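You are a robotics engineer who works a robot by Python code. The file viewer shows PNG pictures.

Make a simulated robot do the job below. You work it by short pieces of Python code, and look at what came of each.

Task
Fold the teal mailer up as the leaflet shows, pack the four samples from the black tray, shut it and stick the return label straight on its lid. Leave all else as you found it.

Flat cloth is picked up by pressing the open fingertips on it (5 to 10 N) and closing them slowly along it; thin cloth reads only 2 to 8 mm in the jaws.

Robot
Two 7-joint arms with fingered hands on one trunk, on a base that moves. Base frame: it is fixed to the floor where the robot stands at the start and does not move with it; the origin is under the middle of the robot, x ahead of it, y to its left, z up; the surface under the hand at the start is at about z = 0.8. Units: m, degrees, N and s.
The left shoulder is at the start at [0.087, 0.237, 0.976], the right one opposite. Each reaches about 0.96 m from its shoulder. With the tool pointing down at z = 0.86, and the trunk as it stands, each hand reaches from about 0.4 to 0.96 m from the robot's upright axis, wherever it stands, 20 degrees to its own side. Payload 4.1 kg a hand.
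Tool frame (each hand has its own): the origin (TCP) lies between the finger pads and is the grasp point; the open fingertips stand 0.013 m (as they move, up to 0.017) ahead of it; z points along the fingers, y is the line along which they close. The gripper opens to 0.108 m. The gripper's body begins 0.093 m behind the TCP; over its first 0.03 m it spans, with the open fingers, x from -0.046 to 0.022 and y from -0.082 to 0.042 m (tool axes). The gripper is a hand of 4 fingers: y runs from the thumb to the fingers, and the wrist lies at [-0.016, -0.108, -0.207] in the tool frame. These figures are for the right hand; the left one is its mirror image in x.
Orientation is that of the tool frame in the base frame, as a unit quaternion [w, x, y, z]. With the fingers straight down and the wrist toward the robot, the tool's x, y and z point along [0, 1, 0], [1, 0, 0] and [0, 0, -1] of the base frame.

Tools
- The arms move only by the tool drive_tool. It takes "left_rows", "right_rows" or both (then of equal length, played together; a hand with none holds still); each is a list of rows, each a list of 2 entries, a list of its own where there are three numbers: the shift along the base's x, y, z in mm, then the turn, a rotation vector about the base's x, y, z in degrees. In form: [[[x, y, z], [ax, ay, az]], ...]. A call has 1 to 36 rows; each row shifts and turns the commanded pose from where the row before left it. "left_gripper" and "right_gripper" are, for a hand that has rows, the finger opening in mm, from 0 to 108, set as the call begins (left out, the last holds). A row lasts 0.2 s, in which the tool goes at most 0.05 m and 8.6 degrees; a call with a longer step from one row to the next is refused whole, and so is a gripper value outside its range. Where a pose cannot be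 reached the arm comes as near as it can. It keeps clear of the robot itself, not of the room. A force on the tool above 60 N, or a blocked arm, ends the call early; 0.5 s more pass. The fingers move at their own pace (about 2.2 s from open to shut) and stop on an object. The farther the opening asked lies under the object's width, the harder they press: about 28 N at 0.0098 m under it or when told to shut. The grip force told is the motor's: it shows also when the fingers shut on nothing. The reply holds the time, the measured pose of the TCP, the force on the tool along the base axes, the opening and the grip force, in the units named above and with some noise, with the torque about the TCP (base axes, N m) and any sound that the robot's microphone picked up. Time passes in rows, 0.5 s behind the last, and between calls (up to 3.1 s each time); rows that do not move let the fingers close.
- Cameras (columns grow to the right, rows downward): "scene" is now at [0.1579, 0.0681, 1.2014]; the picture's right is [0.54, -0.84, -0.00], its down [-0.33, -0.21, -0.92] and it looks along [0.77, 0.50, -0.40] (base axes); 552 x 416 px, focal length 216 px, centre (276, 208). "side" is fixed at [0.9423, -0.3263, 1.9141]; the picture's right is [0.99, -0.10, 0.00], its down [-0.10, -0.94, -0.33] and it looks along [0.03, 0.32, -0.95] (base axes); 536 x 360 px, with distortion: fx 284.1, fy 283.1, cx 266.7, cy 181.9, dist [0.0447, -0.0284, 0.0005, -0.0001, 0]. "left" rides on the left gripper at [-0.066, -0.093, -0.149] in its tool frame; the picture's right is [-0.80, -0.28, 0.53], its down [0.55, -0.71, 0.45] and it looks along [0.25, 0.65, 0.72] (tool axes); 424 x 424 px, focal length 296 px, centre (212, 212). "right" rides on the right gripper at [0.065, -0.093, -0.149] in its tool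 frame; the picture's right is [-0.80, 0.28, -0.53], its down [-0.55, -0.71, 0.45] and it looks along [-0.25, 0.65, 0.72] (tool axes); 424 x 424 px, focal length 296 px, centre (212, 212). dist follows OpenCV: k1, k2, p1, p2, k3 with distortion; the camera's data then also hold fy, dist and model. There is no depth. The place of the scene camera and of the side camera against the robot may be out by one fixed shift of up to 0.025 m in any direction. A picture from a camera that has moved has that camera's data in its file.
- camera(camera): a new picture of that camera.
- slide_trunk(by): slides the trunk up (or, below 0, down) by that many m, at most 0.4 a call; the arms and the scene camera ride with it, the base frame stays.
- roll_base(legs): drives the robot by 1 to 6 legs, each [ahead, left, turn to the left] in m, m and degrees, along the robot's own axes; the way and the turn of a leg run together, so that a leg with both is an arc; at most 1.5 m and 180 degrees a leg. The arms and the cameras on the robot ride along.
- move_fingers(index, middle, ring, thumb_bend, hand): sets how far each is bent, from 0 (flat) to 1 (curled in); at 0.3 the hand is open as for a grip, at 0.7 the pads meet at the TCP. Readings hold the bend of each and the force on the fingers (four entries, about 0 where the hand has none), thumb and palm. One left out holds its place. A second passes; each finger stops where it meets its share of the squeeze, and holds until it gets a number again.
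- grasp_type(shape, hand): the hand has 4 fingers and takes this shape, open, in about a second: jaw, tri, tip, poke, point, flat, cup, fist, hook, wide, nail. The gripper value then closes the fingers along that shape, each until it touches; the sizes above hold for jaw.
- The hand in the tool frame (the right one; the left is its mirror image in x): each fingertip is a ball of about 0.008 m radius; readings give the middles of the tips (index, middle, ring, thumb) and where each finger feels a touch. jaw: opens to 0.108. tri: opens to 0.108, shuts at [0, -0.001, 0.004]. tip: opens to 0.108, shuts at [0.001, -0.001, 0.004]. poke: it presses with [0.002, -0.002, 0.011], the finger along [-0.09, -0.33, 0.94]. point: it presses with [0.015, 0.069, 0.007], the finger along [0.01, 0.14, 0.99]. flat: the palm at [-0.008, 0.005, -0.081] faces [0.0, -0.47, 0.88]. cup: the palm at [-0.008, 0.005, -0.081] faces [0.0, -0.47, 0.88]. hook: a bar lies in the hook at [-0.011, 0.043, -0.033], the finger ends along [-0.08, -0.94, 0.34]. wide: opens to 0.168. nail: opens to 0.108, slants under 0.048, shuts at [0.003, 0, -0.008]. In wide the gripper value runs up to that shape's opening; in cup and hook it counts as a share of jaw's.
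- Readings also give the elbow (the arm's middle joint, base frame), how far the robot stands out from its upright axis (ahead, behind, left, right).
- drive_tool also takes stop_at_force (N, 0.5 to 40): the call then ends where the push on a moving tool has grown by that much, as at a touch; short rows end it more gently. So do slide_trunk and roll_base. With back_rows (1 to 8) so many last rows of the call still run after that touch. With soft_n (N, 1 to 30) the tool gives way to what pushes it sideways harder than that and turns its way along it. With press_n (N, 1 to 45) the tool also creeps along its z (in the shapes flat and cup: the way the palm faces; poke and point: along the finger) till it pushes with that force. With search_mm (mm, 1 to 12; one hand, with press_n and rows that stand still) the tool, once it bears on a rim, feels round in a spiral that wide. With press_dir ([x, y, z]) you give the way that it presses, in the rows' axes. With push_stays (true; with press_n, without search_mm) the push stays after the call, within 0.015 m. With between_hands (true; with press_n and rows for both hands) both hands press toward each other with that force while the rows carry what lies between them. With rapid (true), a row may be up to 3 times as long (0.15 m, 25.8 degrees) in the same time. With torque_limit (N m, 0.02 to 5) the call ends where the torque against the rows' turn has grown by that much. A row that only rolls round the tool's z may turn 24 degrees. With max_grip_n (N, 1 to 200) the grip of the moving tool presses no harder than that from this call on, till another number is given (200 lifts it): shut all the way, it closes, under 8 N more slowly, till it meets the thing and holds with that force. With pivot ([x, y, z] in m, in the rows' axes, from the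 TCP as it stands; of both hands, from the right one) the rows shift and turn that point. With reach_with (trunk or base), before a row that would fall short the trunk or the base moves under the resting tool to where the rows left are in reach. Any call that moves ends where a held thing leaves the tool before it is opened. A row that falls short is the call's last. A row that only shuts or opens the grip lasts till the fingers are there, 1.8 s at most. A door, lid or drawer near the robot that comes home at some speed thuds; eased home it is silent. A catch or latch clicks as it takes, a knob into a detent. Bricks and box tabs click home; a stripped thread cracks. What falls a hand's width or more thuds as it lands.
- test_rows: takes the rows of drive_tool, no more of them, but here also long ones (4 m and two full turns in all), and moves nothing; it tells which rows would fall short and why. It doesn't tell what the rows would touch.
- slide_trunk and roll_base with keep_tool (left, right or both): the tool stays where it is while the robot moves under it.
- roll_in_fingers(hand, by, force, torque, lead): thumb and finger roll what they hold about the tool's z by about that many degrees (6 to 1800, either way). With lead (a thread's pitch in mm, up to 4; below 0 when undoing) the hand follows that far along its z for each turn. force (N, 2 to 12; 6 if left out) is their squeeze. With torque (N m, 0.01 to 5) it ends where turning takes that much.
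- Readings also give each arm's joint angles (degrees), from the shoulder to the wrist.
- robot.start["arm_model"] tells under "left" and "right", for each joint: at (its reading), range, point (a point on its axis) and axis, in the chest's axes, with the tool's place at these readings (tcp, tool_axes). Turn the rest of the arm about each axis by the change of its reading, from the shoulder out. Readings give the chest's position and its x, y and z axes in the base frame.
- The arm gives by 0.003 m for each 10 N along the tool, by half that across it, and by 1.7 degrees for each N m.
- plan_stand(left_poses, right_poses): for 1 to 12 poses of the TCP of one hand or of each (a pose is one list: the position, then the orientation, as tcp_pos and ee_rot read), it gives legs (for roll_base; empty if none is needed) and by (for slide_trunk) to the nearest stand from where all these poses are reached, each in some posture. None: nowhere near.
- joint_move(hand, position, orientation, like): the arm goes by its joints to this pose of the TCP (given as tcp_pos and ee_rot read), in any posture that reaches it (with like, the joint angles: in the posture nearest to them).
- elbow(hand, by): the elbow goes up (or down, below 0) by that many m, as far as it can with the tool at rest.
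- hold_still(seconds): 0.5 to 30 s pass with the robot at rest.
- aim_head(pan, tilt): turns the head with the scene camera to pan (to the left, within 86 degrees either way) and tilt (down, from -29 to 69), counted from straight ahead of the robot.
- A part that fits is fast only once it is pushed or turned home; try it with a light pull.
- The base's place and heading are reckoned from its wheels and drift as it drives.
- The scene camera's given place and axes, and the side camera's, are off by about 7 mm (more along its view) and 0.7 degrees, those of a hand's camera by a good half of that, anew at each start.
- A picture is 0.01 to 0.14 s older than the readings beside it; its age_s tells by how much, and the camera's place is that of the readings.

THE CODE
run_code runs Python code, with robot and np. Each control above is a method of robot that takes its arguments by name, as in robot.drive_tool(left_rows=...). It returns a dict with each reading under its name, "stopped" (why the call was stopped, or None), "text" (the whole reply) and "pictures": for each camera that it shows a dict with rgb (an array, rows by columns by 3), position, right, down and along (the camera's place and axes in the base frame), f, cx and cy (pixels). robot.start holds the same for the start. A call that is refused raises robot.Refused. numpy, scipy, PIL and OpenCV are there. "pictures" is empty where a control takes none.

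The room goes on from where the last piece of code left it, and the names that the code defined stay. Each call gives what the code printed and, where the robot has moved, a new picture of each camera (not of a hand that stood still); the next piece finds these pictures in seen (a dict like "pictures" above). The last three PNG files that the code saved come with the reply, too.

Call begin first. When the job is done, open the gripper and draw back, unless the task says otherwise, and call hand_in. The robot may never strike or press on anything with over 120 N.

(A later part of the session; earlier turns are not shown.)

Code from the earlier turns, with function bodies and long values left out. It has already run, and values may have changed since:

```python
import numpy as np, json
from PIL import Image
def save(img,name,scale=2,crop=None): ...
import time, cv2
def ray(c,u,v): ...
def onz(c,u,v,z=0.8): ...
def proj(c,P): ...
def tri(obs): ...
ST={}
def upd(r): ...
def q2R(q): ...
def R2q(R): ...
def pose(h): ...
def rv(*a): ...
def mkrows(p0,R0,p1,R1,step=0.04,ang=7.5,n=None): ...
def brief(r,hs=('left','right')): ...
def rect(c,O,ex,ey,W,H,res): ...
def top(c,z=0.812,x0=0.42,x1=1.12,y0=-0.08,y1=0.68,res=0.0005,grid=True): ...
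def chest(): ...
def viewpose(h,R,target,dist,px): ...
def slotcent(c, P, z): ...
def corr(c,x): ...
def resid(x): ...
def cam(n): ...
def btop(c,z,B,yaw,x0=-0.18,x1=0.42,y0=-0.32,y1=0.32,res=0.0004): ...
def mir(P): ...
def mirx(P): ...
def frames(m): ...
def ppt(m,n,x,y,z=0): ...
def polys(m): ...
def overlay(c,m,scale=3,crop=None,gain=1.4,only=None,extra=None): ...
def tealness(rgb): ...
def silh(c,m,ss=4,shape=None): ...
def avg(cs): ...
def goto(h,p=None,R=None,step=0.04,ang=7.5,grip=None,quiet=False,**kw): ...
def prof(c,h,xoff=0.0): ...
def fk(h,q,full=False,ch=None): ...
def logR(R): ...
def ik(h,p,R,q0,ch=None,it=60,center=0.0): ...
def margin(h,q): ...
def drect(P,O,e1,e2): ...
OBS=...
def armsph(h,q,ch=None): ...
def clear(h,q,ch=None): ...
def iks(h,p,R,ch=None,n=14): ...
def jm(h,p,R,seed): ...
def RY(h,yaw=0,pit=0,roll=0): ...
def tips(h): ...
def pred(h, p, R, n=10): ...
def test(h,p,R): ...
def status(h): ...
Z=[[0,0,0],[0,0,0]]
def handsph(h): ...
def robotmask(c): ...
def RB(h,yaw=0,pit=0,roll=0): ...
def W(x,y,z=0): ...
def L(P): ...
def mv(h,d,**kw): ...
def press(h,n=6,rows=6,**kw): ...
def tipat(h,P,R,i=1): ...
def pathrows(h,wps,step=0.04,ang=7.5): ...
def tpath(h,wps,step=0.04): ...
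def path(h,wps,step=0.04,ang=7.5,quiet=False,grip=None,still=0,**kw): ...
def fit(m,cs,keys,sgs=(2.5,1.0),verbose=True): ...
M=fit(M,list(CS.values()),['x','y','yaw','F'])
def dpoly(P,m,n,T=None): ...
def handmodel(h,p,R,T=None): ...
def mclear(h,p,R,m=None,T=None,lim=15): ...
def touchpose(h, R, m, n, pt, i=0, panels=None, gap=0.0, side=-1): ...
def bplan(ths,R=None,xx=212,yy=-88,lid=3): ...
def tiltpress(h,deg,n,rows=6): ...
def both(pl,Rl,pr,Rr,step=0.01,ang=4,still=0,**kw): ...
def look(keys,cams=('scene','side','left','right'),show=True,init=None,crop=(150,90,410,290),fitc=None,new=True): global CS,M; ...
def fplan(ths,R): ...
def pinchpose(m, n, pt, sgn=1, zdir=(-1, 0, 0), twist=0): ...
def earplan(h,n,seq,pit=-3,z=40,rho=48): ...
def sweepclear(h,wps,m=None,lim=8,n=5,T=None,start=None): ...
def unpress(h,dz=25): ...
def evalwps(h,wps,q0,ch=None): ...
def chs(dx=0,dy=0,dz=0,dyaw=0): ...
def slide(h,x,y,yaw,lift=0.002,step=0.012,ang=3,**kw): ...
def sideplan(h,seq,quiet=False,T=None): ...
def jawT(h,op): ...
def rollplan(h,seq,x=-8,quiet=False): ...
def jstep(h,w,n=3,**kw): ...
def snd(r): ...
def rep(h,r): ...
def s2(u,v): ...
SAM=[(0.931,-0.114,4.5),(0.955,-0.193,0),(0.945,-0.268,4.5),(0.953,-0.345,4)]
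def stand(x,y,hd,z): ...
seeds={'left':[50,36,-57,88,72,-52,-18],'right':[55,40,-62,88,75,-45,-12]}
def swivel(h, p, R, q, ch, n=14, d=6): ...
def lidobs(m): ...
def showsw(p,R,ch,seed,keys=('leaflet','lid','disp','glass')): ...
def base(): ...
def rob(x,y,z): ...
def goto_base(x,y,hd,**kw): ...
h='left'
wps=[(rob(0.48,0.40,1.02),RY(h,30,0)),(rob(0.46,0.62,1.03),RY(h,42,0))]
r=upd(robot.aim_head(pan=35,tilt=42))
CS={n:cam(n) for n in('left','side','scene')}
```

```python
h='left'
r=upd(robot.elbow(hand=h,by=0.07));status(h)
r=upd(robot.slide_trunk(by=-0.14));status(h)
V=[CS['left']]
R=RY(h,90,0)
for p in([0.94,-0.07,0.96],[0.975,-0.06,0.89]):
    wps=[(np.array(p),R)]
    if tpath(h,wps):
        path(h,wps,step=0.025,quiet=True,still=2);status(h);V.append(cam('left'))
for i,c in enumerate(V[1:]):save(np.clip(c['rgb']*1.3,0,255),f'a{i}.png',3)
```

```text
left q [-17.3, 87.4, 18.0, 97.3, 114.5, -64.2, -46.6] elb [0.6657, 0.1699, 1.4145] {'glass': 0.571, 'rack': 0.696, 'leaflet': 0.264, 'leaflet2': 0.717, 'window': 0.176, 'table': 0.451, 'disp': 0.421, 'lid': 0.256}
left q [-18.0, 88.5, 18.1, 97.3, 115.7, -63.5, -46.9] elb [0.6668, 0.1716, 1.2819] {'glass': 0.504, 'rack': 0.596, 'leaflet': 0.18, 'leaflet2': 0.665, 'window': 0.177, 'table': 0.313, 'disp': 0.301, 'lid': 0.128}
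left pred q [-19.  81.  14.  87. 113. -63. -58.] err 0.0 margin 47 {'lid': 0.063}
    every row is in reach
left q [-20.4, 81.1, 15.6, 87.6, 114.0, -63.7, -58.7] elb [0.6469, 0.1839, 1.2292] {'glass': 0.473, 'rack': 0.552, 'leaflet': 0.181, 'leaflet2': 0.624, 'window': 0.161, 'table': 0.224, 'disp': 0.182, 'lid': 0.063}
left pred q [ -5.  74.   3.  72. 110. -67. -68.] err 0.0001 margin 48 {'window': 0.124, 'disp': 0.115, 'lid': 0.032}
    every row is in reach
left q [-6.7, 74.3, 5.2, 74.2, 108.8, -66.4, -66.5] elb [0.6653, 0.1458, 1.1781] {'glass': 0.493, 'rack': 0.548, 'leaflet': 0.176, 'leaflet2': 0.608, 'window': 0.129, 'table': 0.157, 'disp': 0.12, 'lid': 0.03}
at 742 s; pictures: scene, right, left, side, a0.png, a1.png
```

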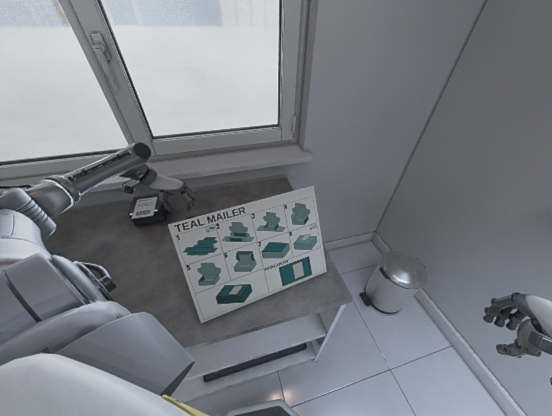

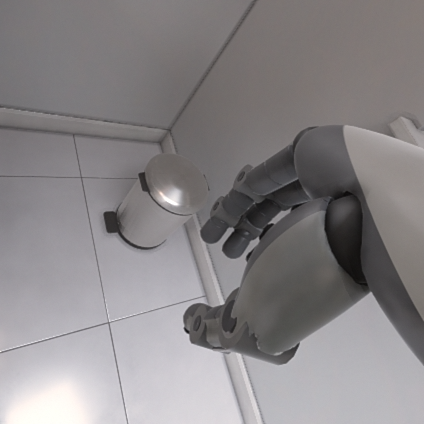

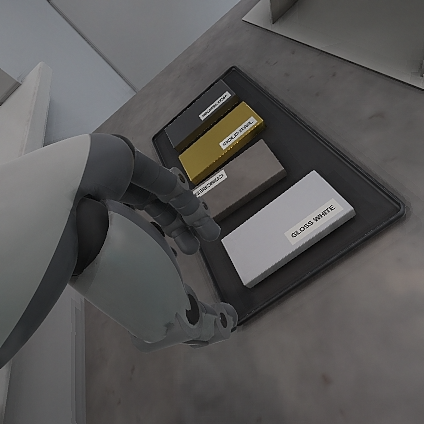

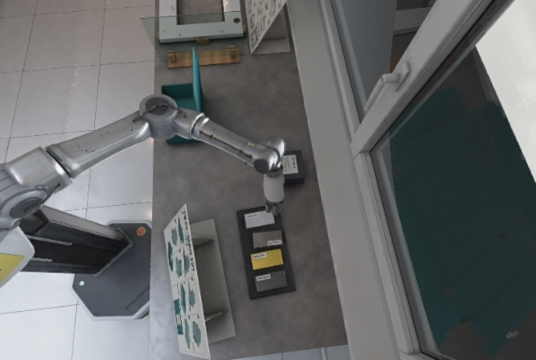

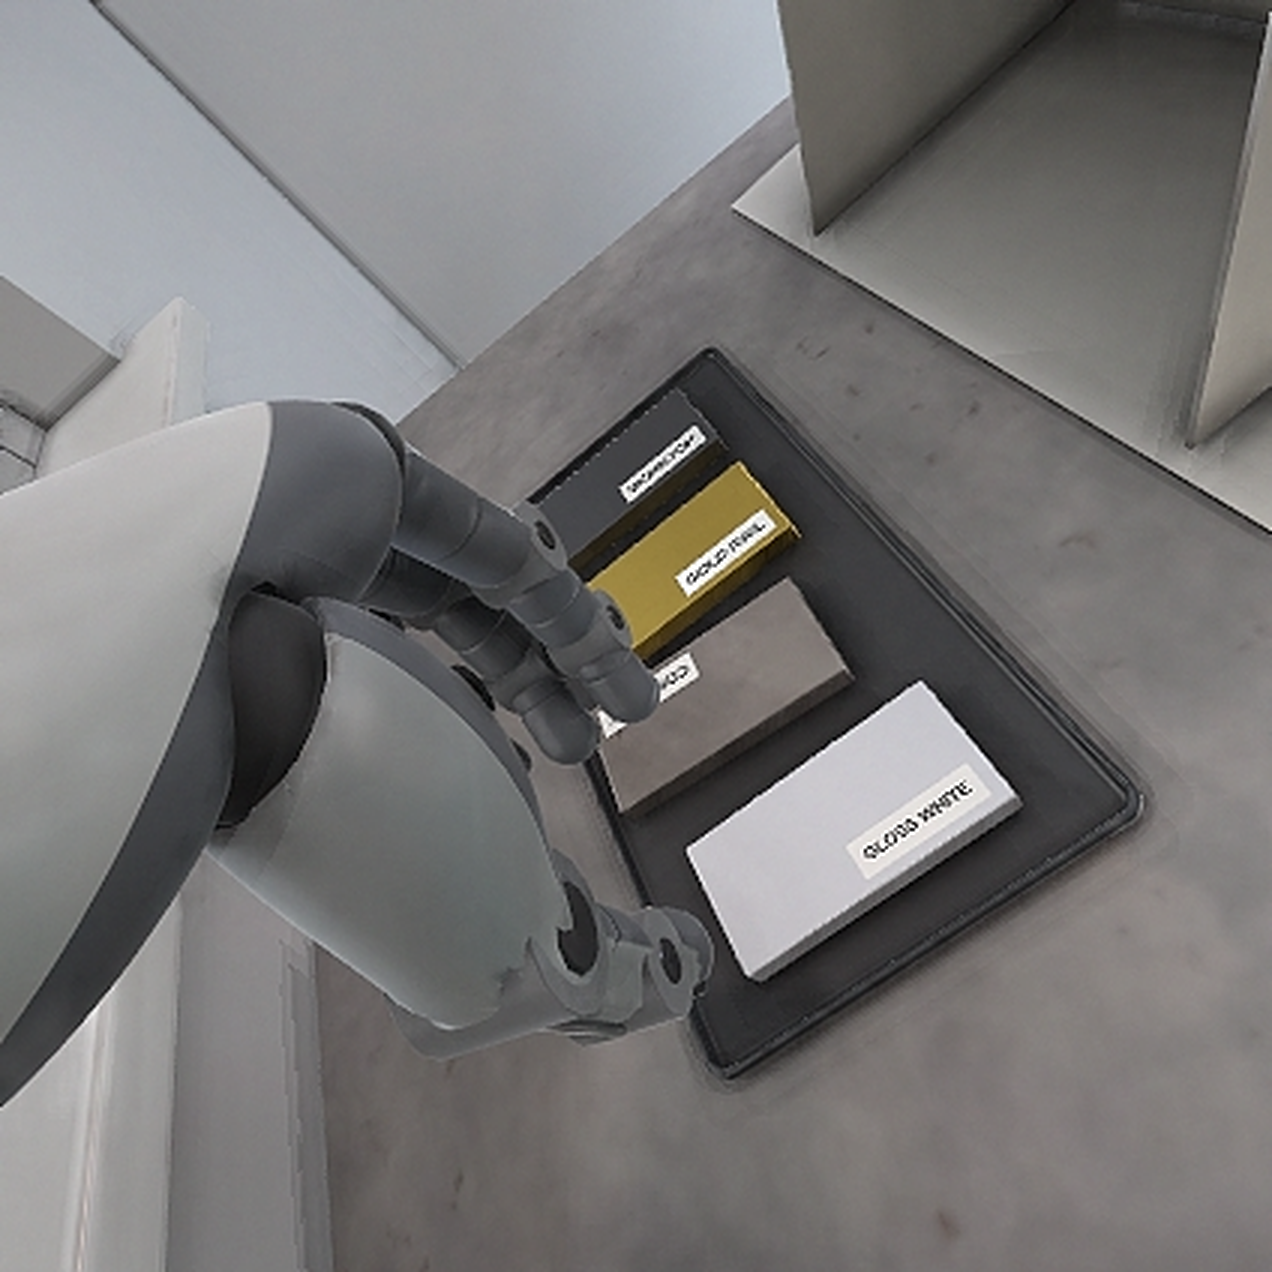

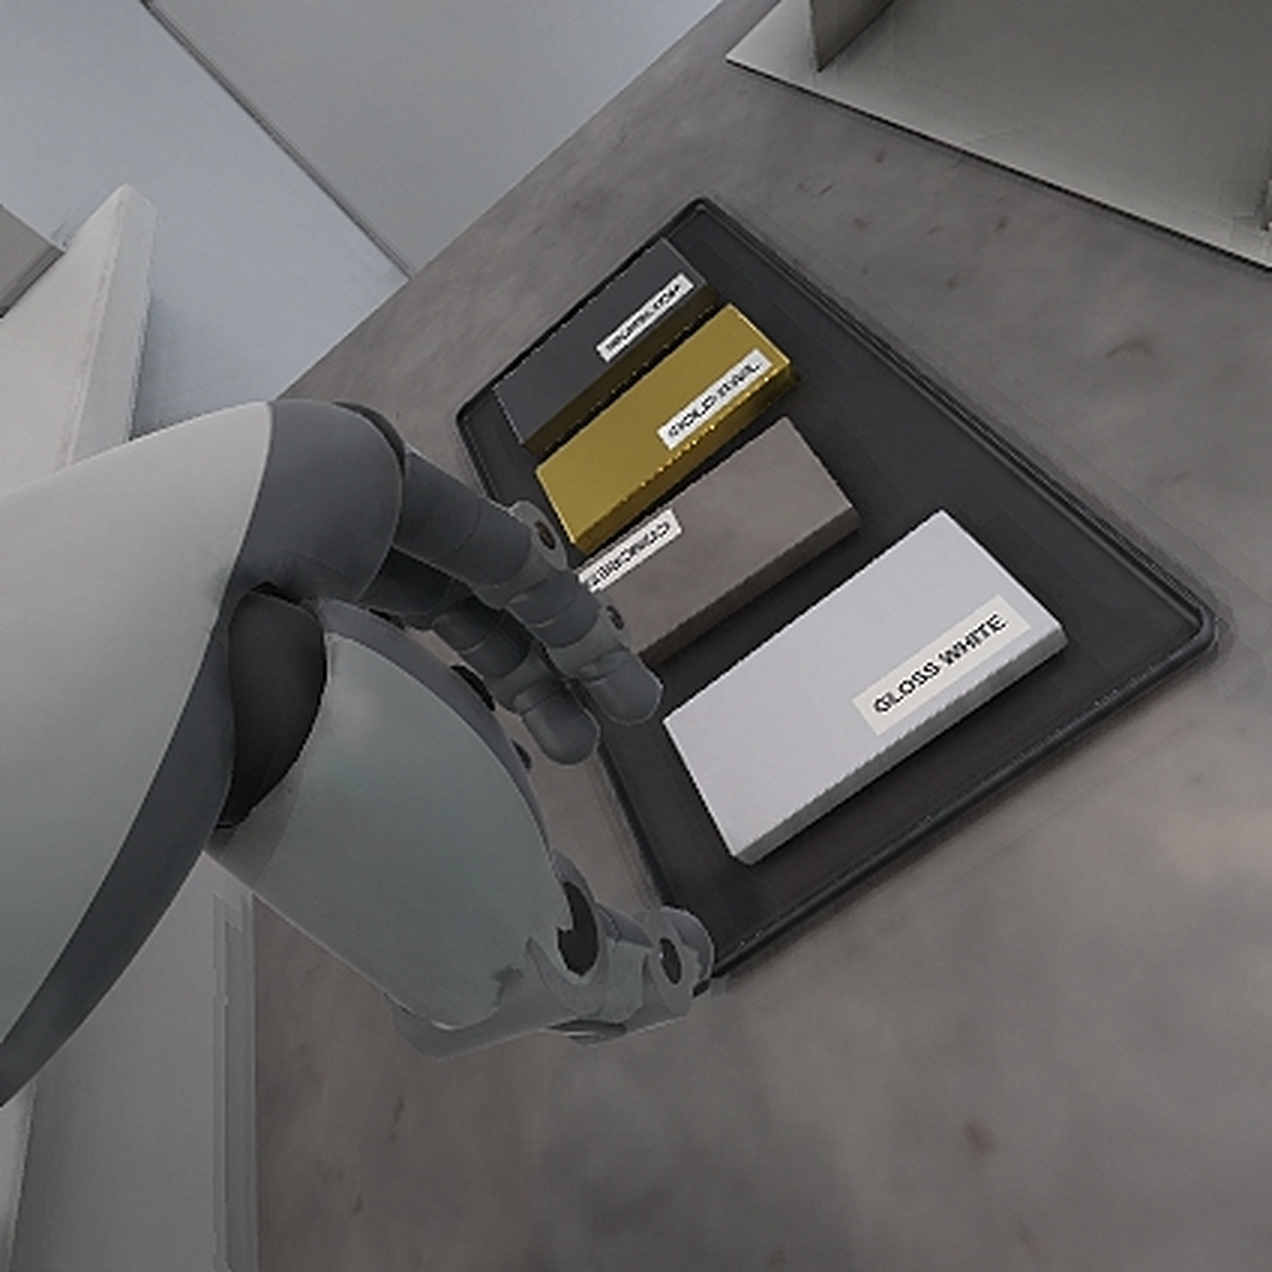

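```python
def lidobs2(m):
    a=ppt(m,'lid',157.5,-109.5);o={'lid':(a,ppt(m,'lid',157.5,109.5)-a,ppt(m,'lid',382,-109.5)-a)}
    a=ppt(m,'lid',180,-181);o['wing']=(a,ppt(m,'lid',180,181)-a,ppt(m,'lid',285,-181)-a);return o
OBS.update(lidobs2(M));status('left')
def px(p,s):return ((p[0]+0.5)/s-0.5,(p[1]+0.5)/s-0.5)
pts={'w_nr':[(921,837),(921,681),(943,510)],'w_fr':[(774,938),(686,847),(664,722)],'w_fl':[(833,1032),(750,974),(733,853)],'w_nl':[(995,928),(1021,800),(1060,627)],'w_flb':[None,(759,983),(750,865)],'w_nlb':[None,(1021,810),(1066,645)],
'c_nr':[(818,746),(787,578),(785,417)],'c_nl':[(868,820),(852,671),(856,511)],'c_nlb':[None,(854,684),(860,529)],'c_fl':[(722,908),(620,811),None],
'g_nr':[(765,650),(741,461),(730,305)],'g_nl':[(810,705),(796,528),(790,362)],'g_fl':[(687,799),None,(577,544)],'g_fr':[(650,738),None,(537,468)],
'd_nr':[(709,582),(683,390),(664,237)],'d_nl':[(745,628),(727,443),(712,286)],'d_fr':[(604,662),None,(494,388)],'d_fl':[(637,711),None,(524,445)],
'tray_nl':[(1068,940),(1140,797),(1213,619)],'tray_nr':[(722,548),(712,347),(700,198)],'tray_fl':[None,(722,1072),(716,972)]}
TP={}
for n,l in pts.items():
    obs=[(V[i],*px(p,2.5 if i==0 else 3)) for i,p in enumerate(l) if p]
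    P,e=tri(obs);TP[n]=P;print(n,P.round(4),np.abs(e).max(),[onz(*o,0.816)[:2].round(4).tolist() for o in obs[-2:]])
```

```text
left q [-6.7, 74.3, 5.2, 74.2, 108.8, -66.4, -66.5] elb [0.6653, 0.1458, 1.1781] {'glass': 0.493, 'rack': 0.548, 'leaflet': 0.176, 'leaflet2': 0.608, 'window': 0.129, 'table': 0.157, 'disp': 0.12, 'lid': 0.092, 'wing': 0.109}
w_nr [ 0.8738 -0.1387  0.8189] 2.1 [[0.8741, -0.1401], [0.8751, -0.1418]]
w_fr [ 0.981  -0.13    0.8195] 1.4 [[0.9819, -0.1323], [0.984, -0.1323]]
w_fl [ 0.9752 -0.0762  0.823 ] 2.0 [[0.9767, -0.0782], [0.9794, -0.08]]
w_nl [ 0.8698 -0.0844  0.8195] 3.6 [[0.8693, -0.0845], [0.8713, -0.0879]]
w_flb [ 0.9763 -0.0751  0.8137] 0.6 [[0.9749, -0.074], [0.9761, -0.0742]]
w_nlb [ 0.8717 -0.0845  0.8108] 1.3 [[0.8711, -0.0817], [0.8731, -0.0826]]
c_nr [ 0.8946 -0.2132  0.8191] 1.9 [[0.8958, -0.2154], [0.8966, -0.2174]]
c_nl [ 0.8938 -0.1614  0.8141] 2.3 [[0.8932, -0.1593], [0.8959, -0.161]]
c_nlb [ 0.8969 -0.1605  0.8067] 1.3 [[0.8951, -0.154], [0.8982, -0.1538]]
c_fl [ 1.0001 -0.1578  0.8227] 0.1 [[1.0018, -0.1593], [1.0033, -0.1621]]
g_nr [ 0.8859 -0.291   0.8168] 1.8 [[0.8855, -0.2913], [0.8881, -0.2935]]
g_nl [ 0.8818 -0.2401  0.8143] 2.0 [[0.8813, -0.236], [0.8834, -0.2407]]
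g_fl [ 0.9899 -0.2304  0.8146] 0.4 [[0.9889, -0.2299], [0.9901, -0.2288]]
g_fr [ 0.9928 -0.2815  0.8188] 0.6 [[0.9926, -0.2828], [0.9948, -0.2855]]
d_nr [ 0.8912 -0.3648  0.8167] 1.8 [[0.8908, -0.3626], [0.8931, -0.3696]]
d_nl [ 0.8877 -0.3167  0.8111] 1.6 [[0.8865, -0.3076], [0.8892, -0.3126]]
d_fr [ 0.9995 -0.3595  0.8164] 0.9 [[0.9979, -0.3598], [1.0015, -0.3605]]
d_fl [ 0.9949 -0.3078  0.8143] 1.5 [[0.9919, -0.3071], [0.9969, -0.3056]]
tray_nl [ 0.8423 -0.0664  0.8194] 3.4 [[0.8404, -0.0677], [0.8433, -0.0686]]
tray_nr [ 0.8665 -0.3906  0.8072] 1.2 [[0.8659, -0.3772], [0.8694, -0.3764]]
tray_fl [ 1.0037 -0.0581  0.802 ] 1.1 [[0.9986, -0.0545], [0.997, -0.0524]]
at 742 s; pictures: none, as the robot has not moved
```

```python
def topz(c,z,x0,x1,y0,y1,res=0.0002,g=0.01,gain=1.6):
    im=np.clip(rect(c,(x1,y1,z),(0,-1,0),(-1,0,0),y1-y0,x1-x0,res).astype(float)*gain,0,255).astype(np.uint8)
    for x in np.arange(np.ceil(x0/g)*g,x1,g):
        v=int(round((x1-x)/res));cv2.putText(im,f'{x*1000:.0f}',(2,v+4),0,0.4,(255,255,0),1)
        for y in np.arange(np.ceil(y0/g)*g,y1,g):cv2.drawMarker(im,(int(round((y1-y)/res)),v),(255,0,0),0,3,1)
    for y in np.arange(np.ceil(y0/g)*g,y1,g):cv2.putText(im,f'{y*1000:.0f}',(int(round((y1-y)/res))-16,12),0,0.4,(255,255,0),1)
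    return im
Image.fromarray(np.vstack([topz(V[i],0.816,0.84,1.02,-0.39,-0.04,0.00025) for i in(1,2)])).save('a.png')
Image.fromarray(topz(V[2],0.806,0.83,1.02,-0.2,-0.04,0.0002,gain=2.5)).save('b.png')
```

```text
at 742 s; pictures: a.png, b.png
```

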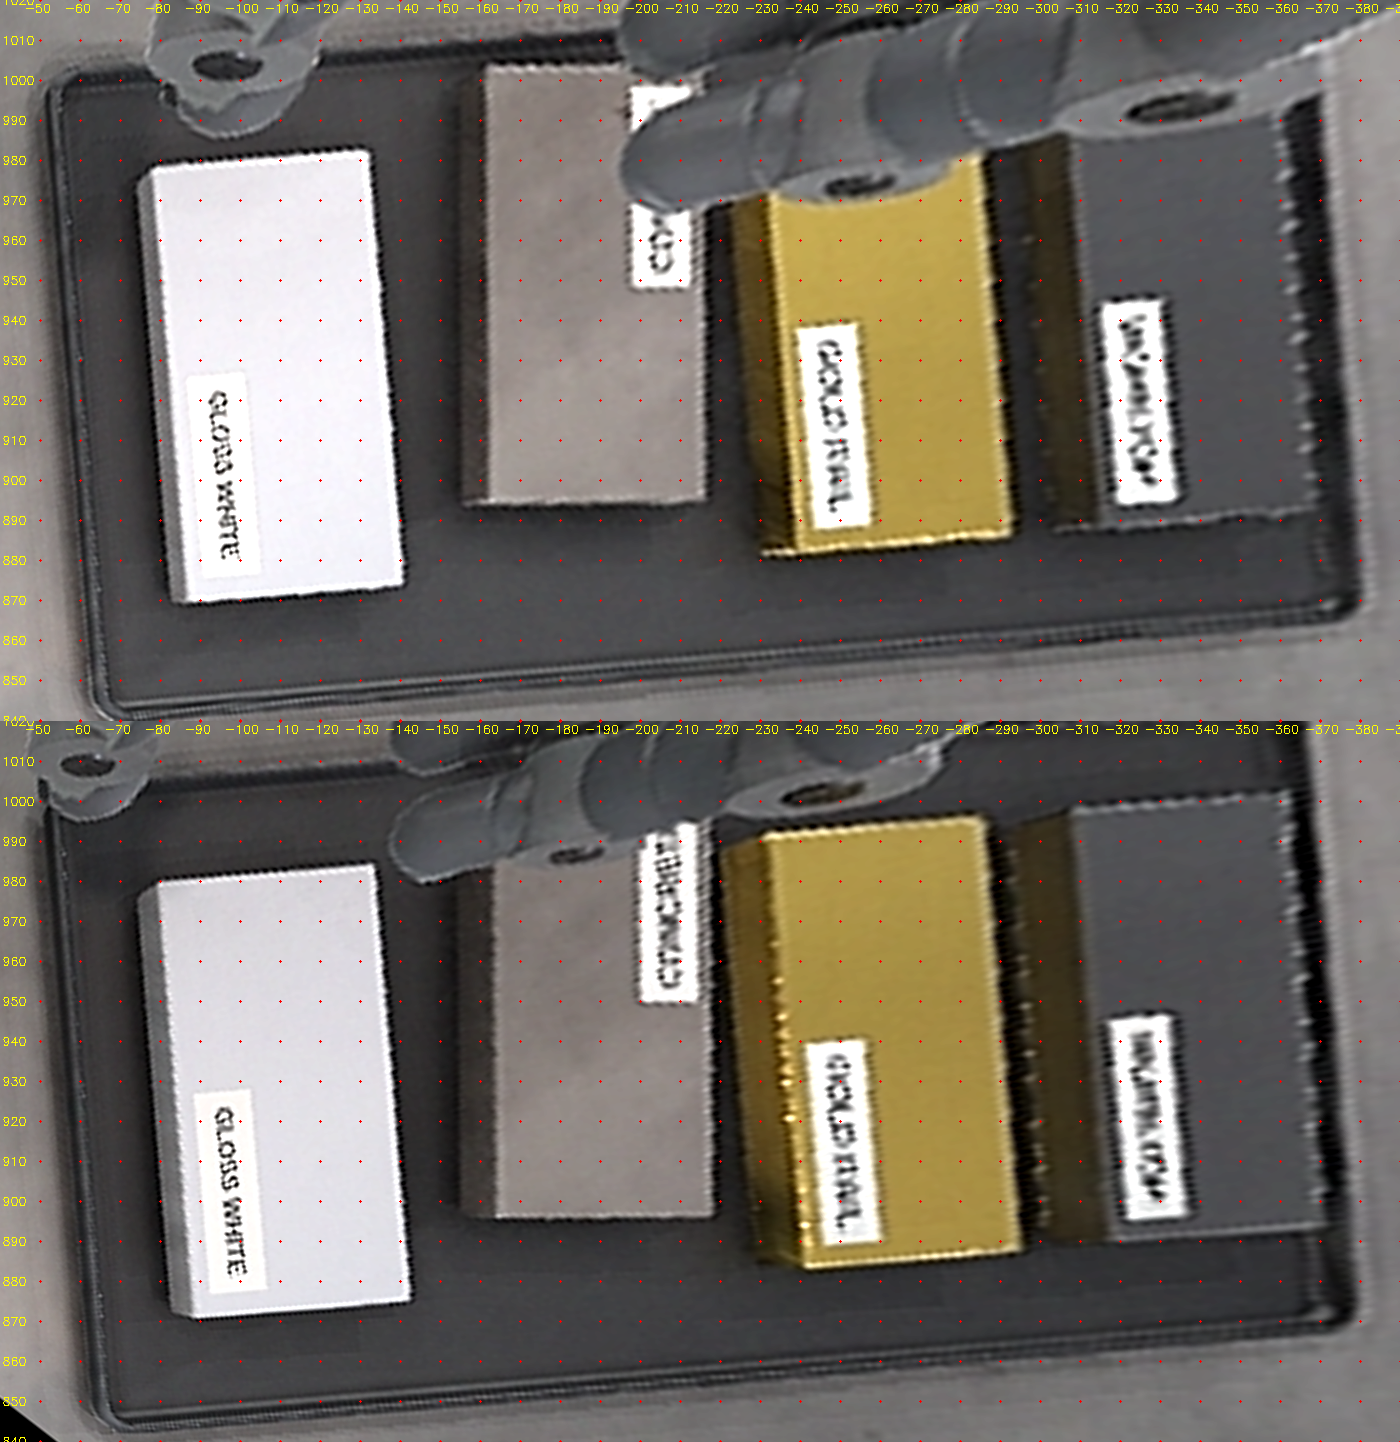

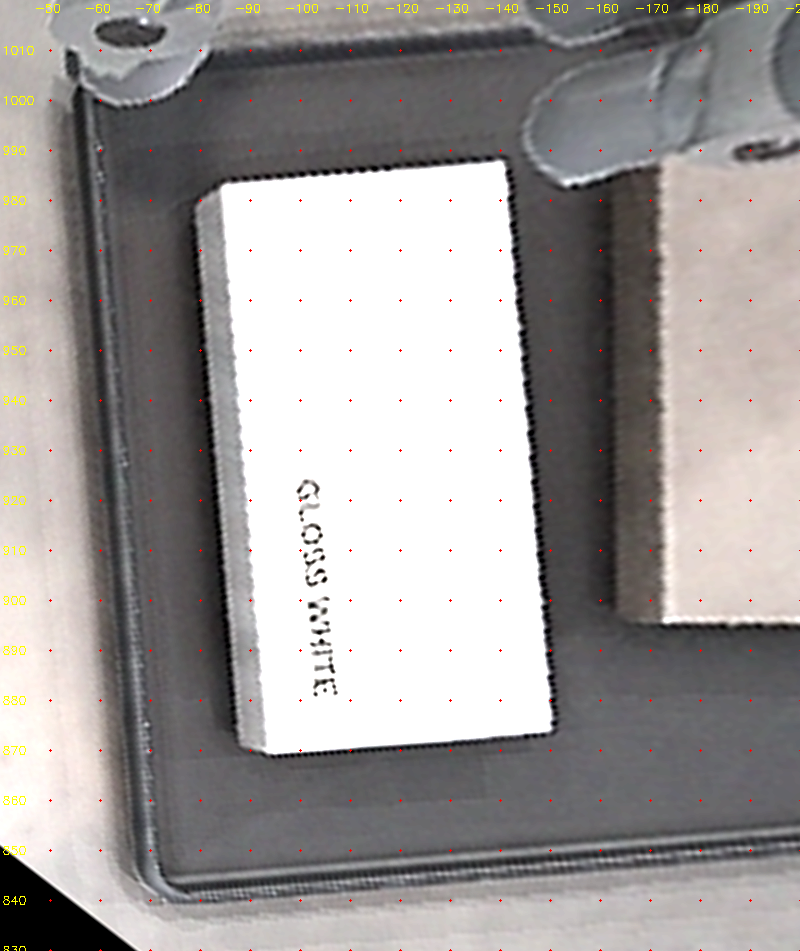

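```python
h='left'
TILE={'w':[0.9265,-0.110,4.3],'c':[0.949,-0.189,0.3],'g':[0.938,-0.262,4.6],'d':[0.945,-0.339,4.4]}
def tilepts(t,z=0.816,l=0.109,w=0.055):
    return np.array([[t[0],t[1],z]+rv(0,0,t[2])@[a*l/2,b*w/2,0] for a,b in((1,1),(1,-1),(-1,-1),(-1,1))])
def drawp(c,polys_,scale=3,gain=1.4,col=(255,0,255)):
    im=np.array(Image.fromarray(np.clip(c['rgb']*gain,0,255).astype(np.uint8)).resize((int(c['rgb'].shape[1]*scale),int(c['rgb'].shape[0]*scale)),Image.LANCZOS))
    for P in polys_:cv2.polylines(im,[np.round(((proj(c,P)+0.5)*scale-0.5)*16).astype(np.int32)],True,col,1,cv2.LINE_AA,4)
    return im
r=upd(robot.elbow(hand=h,by=0.04));status(h)
t=TILE['w'];R=rv(0,0,t[2])@RY(h,90,0)
wps=[(np.array([t[0],t[1],0.842]),R)]
if tpath(h,wps):path(h,wps,step=0.02,grip=61,still=3,max_grip_n=16);status(h)
c=cam('left');Image.fromarray(drawp(c,[tilepts(t) for t in TILE.values()])).save('a.png');print(tips(h).round(4))
```

```text
left q [-5.0, 81.7, -7.3, 73.0, 121.1, -59.1, -70.9] elb [0.6782, 0.1448, 1.2192] {'glass': 0.507, 'rack': 0.575, 'leaflet': 0.188, 'leaflet2': 0.609, 'window': 0.129, 'table': 0.156, 'disp': 0.119, 'lid': 0.108, 'wing': 0.137}
left pred q [ -8.  80. -13.  86. 115. -44. -59.] err 0.0001 margin 46 {'leaflet': 0.142, 'table': 0.103, 'disp': 0.11, 'lid': 0.102, 'wing': 0.114}
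    every row is in reach
left p [ 0.9277 -0.11    0.8434] F [0.4, -0.7, 0.2] op 0.059 gf 0.1 ff [0.0, 0.0, 0.0, 0.1, 0.0, 0.1]
  TXT: left joints allow a turn about the tool's z of: [140.0, -20.0]
  err mm [1.2 0.  1.4] deg [ 0.   0.  -0.1] meanF [0.21, -0.37, -0.35] touch None
left q [-8.2, 80.5, -13.1, 86.3, 115.1, -43.4, -58.8] elb [0.6755, 0.1571, 1.2105] {'glass': 0.495, 'rack': 0.561, 'leaflet': 0.143, 'leaflet2': 0.64, 'window': 0.183, 'table': 0.106, 'disp': 0.113, 'lid': 0.103, 'wing': 0.115}
[[ 0.921  -0.1488  0.8394]
 [ 0.9402 -0.1479  0.8401]
 [ 0.959  -0.1459  0.8438]
 [ 0.9285 -0.071   0.8401]]
at 745 s; pictures: scene, left, side, a.png
```

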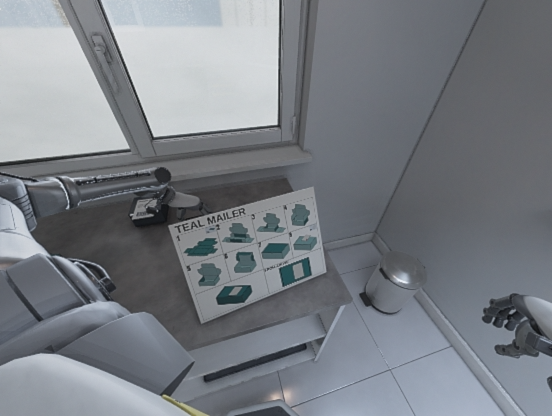

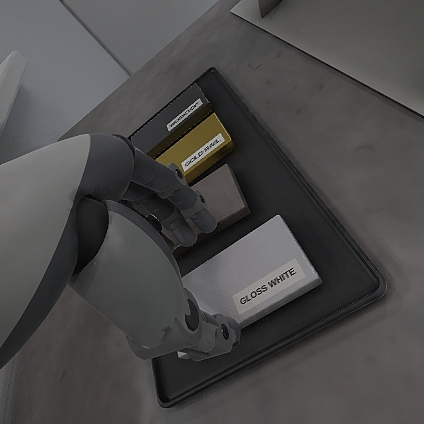

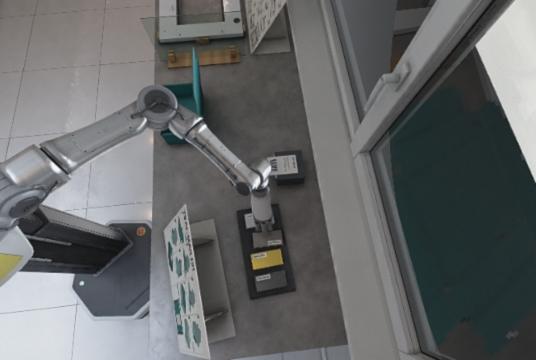

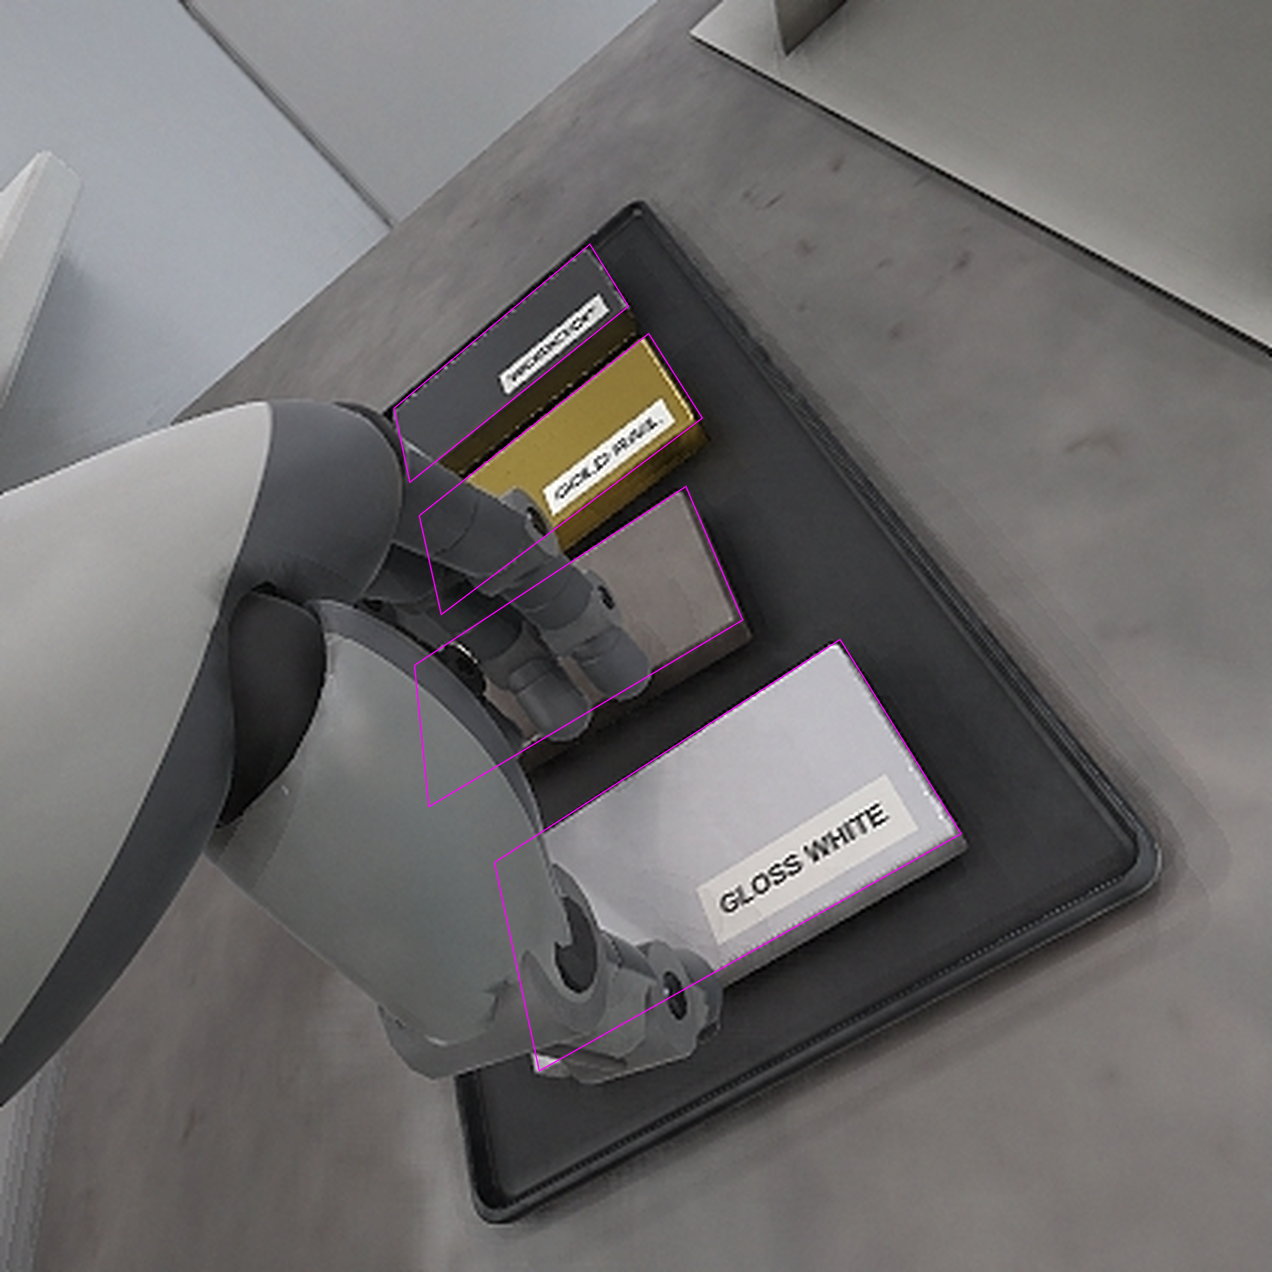

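```python
h='left'
t=TILE['w'];R=rv(0,0,t[2])@RY(h,90,0)
r=path(h,[(np.array([t[0],t[1]-0.0005,0.813]),R)],step=0.003,stop_at_force=2.5)
r=upd(robot.hold_still(seconds=0.5));brief(r,(h,));print(r['left_touch'],r['left_mean force'],tips(h).round(4))
c=cam('left');Image.fromarray(drawp(c,[tilepts(t) for t in TILE.values()])).save('a.png')
```

```text
STOPPED: stopped in row 11 (left hand): the force on the tool changed by as much as was asked; the commanded pose now lies on the row's line, as far along as the tool got
left p [ 0.9252 -0.11    0.817 ] F [1.1, 0.1, 0.8] op 0.0606 gf 0.1 ff [0.0, 0.6, 0.1, 0.1, 0.1, 0.1]
  TXT: left joints allow a turn about the tool's z of: [140.0, -20.0] | stopped in row 11 (left hand): the force on the tool changed by as much as was asked; the commanded pose now lies on the row's line, as far along as the tool got
  err mm [-1.3  0.5  4. ] deg [-0.1 -0.1 -0.1] meanF None touch [None, [0.0117, 0.0438, 0.0085], None, None]
left p [ 0.9251 -0.11    0.817 ] F [-0.6, 0.8, 1.2] op 0.0603 gf 0.2 ff [0.0, 0.8, 0.1, 0.1, 0.0, 0.1]
[None, [0.0124, 0.0425, 0.0083], None, None] [0.36, 0.32, 0.26] [[ 0.9184 -0.1488  0.8131]
 [ 0.9376 -0.1479  0.8138]
 [ 0.9564 -0.1459  0.8175]
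 [ 0.9259 -0.071   0.8136]]
at 748 s; pictures: scene, left, side, a.png
```

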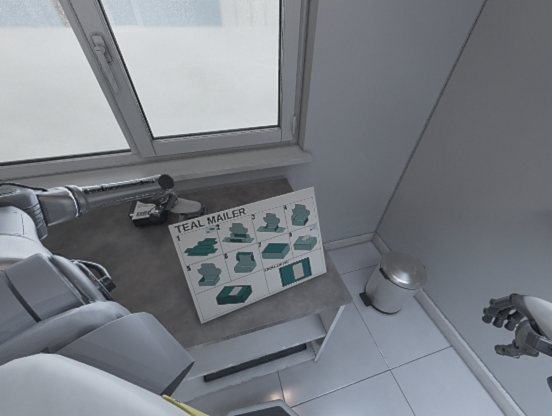

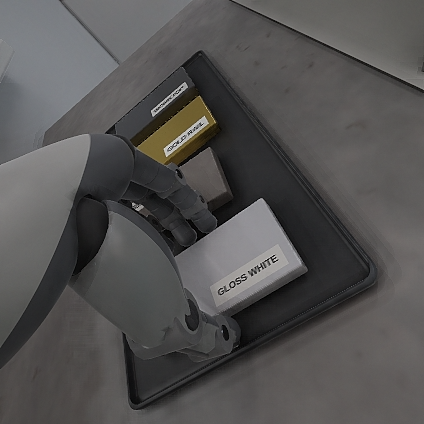

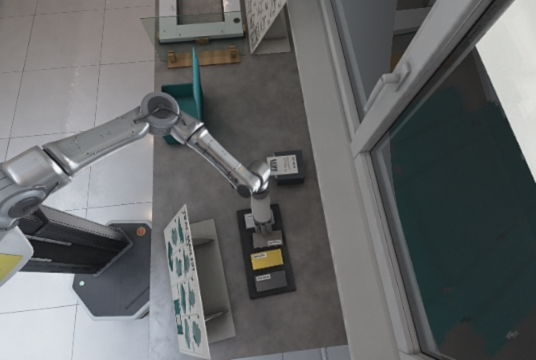

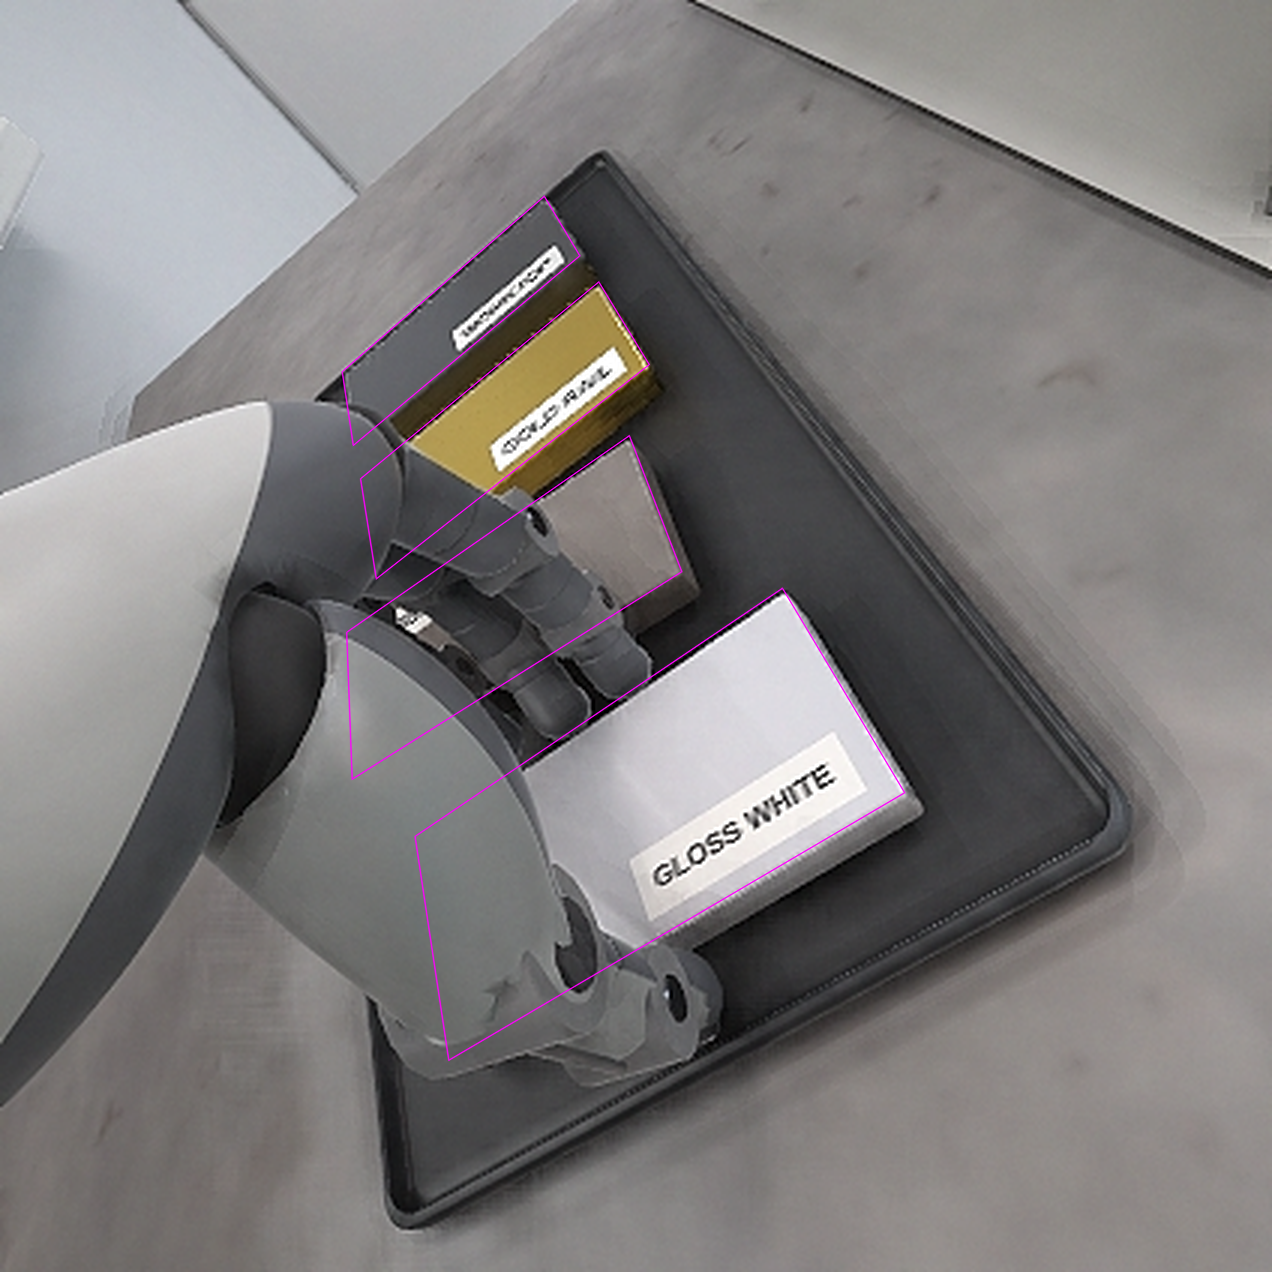

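```python
h='left'
r=upd(robot.drive_tool(left_rows=[Z]*5,left_gripper=35,max_grip_n=16,press_n=2));brief(r,(h,));print(r['left_touch'],tips(h).round(4))
r=upd(robot.drive_tool(left_rows=[[[0,0,6],[0,0,0]]]*6+[Z]*4));brief(r,(h,));print(r['left_touch'],r['left_mean force'],r['left_torque'])
c=cam('left');Image.fromarray(drawp(c,[])).save('a.png')
```

```text
left p [ 0.9248 -0.1099  0.817 ] F [1.0, -0.1, 1.5] op 0.0492 gf 15.8 ff [10.1, 4.4, 2.3, 0.1, 15.8, 0.0]
  TXT: left joints allow a turn about the tool's z of: [140.0, -20.0]
[[-0.0095, 0.028, 0.0047], [0.0105, 0.0278, 0.0037], [0.0283, 0.0277, 0.0008], [0.0035, -0.028, 0.0031]] [[ 0.9182 -0.1439  0.8129]
 [ 0.9369 -0.1418  0.8136]
 [ 0.9552 -0.1406  0.8172]
 [ 0.925  -0.0767  0.8138]]
left p [ 0.9255 -0.1091  0.8513] F [-0.3, -0.8, -1.1] op 0.0488 gf 16.2 ff [8.8, 3.9, 2.5, 0.0, 15.4, 0.0]
  TXT: left joints allow a turn about the tool's z of: [140.0, -20.0]
[[-0.0093, 0.0288, 0.0031], [0.0087, 0.0275, 0.0039], [0.0272, 0.0267, 0.0012], [0.0023, -0.0278, 0.003]] [0.02, 0.06, -0.66] [-0.01, 0.01, 0.0]
at 753 s; pictures: scene, left, side, a.png
```

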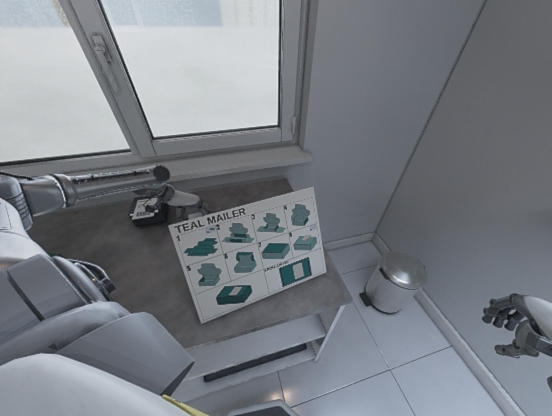

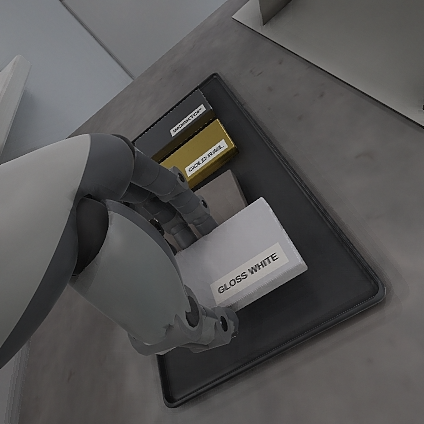

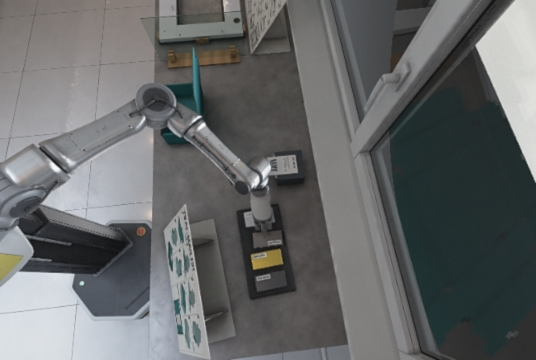

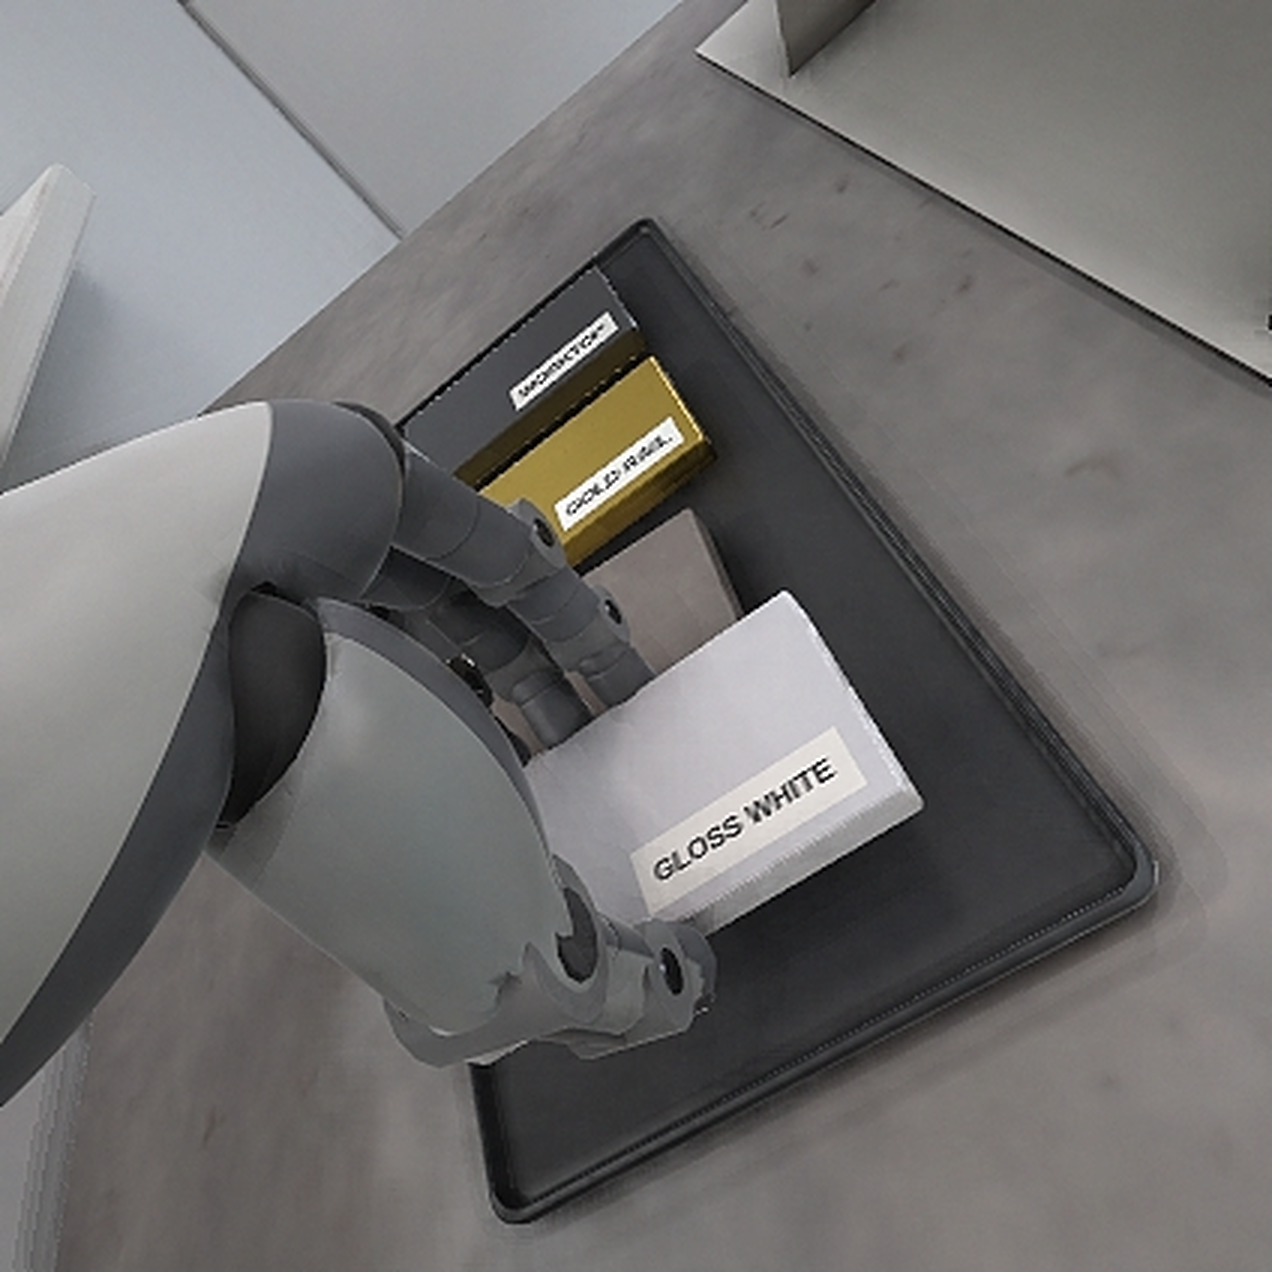

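```python
h='left'
def to_box():
    h='left';b=base()
    wps=[(np.r_[pose(h)[0][:2],0.93],pose(h)[1]),(np.array([0.90,-0.13,1.025]),RY(h,92,0))]
    assert tpath(h,wps)
    r=path(h,wps,step=0.025,quiet=True);assert not r['stopped']
    r=upd(robot.slide_trunk(by=round(1.425-ST['chest position'][2],3)));assert not r['stopped']
    print(ST['left_tcp_pos'],ST['left_elbow']);assert ST['left_tcp_pos'][2]>1.15
    r=goto_base(0.0,-0.02,-20);status(h);print(ST['left_tcp_pos'],ST['left_opening'],ST['left_finger forces'])
to_box()
r=upd(robot.aim_head(pan=50,tilt=42))
look(['x','y','yaw'],cams=('scene','side','left'),fitc=('scene','left'),crop=(146,100,406,300))
```

```text
left pred q [-37. 101.  20.  98. 132. -48. -57.] err 0.0002 margin 29 {'leaflet': 0.134, 'disp': 0.147, 'lid': 0.117, 'wing': 0.146}
    every row is in reach
[0.8994, -0.1312, 1.1666] [0.6584, 0.1705, 1.4923]
base [-0.0026, -0.019, -19.9]  []
left q [-39.7, 99.4, 23.8, 99.4, 130.0, -48.0, -55.5] elb [0.2516, 0.54, 1.4948] {'glass': 0.312, 'rack': 0.475, 'leaflet': 0.503, 'leaflet2': 0.575, 'window': 0.509, 'table': 0.432, 'disp': 0.559, 'lid': 0.168, 'wing': 0.247}
[0.6132, 0.4067, 1.1685] 0.0488 [8.5, 3.9, 2.0, 0.0, 14.3, 0.0]
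{'x': 0.6467, 'y': 0.3788, 'yaw': 1.3} rms 0.23
at 762 s; pictures: scene, right, left, side, v.png
```

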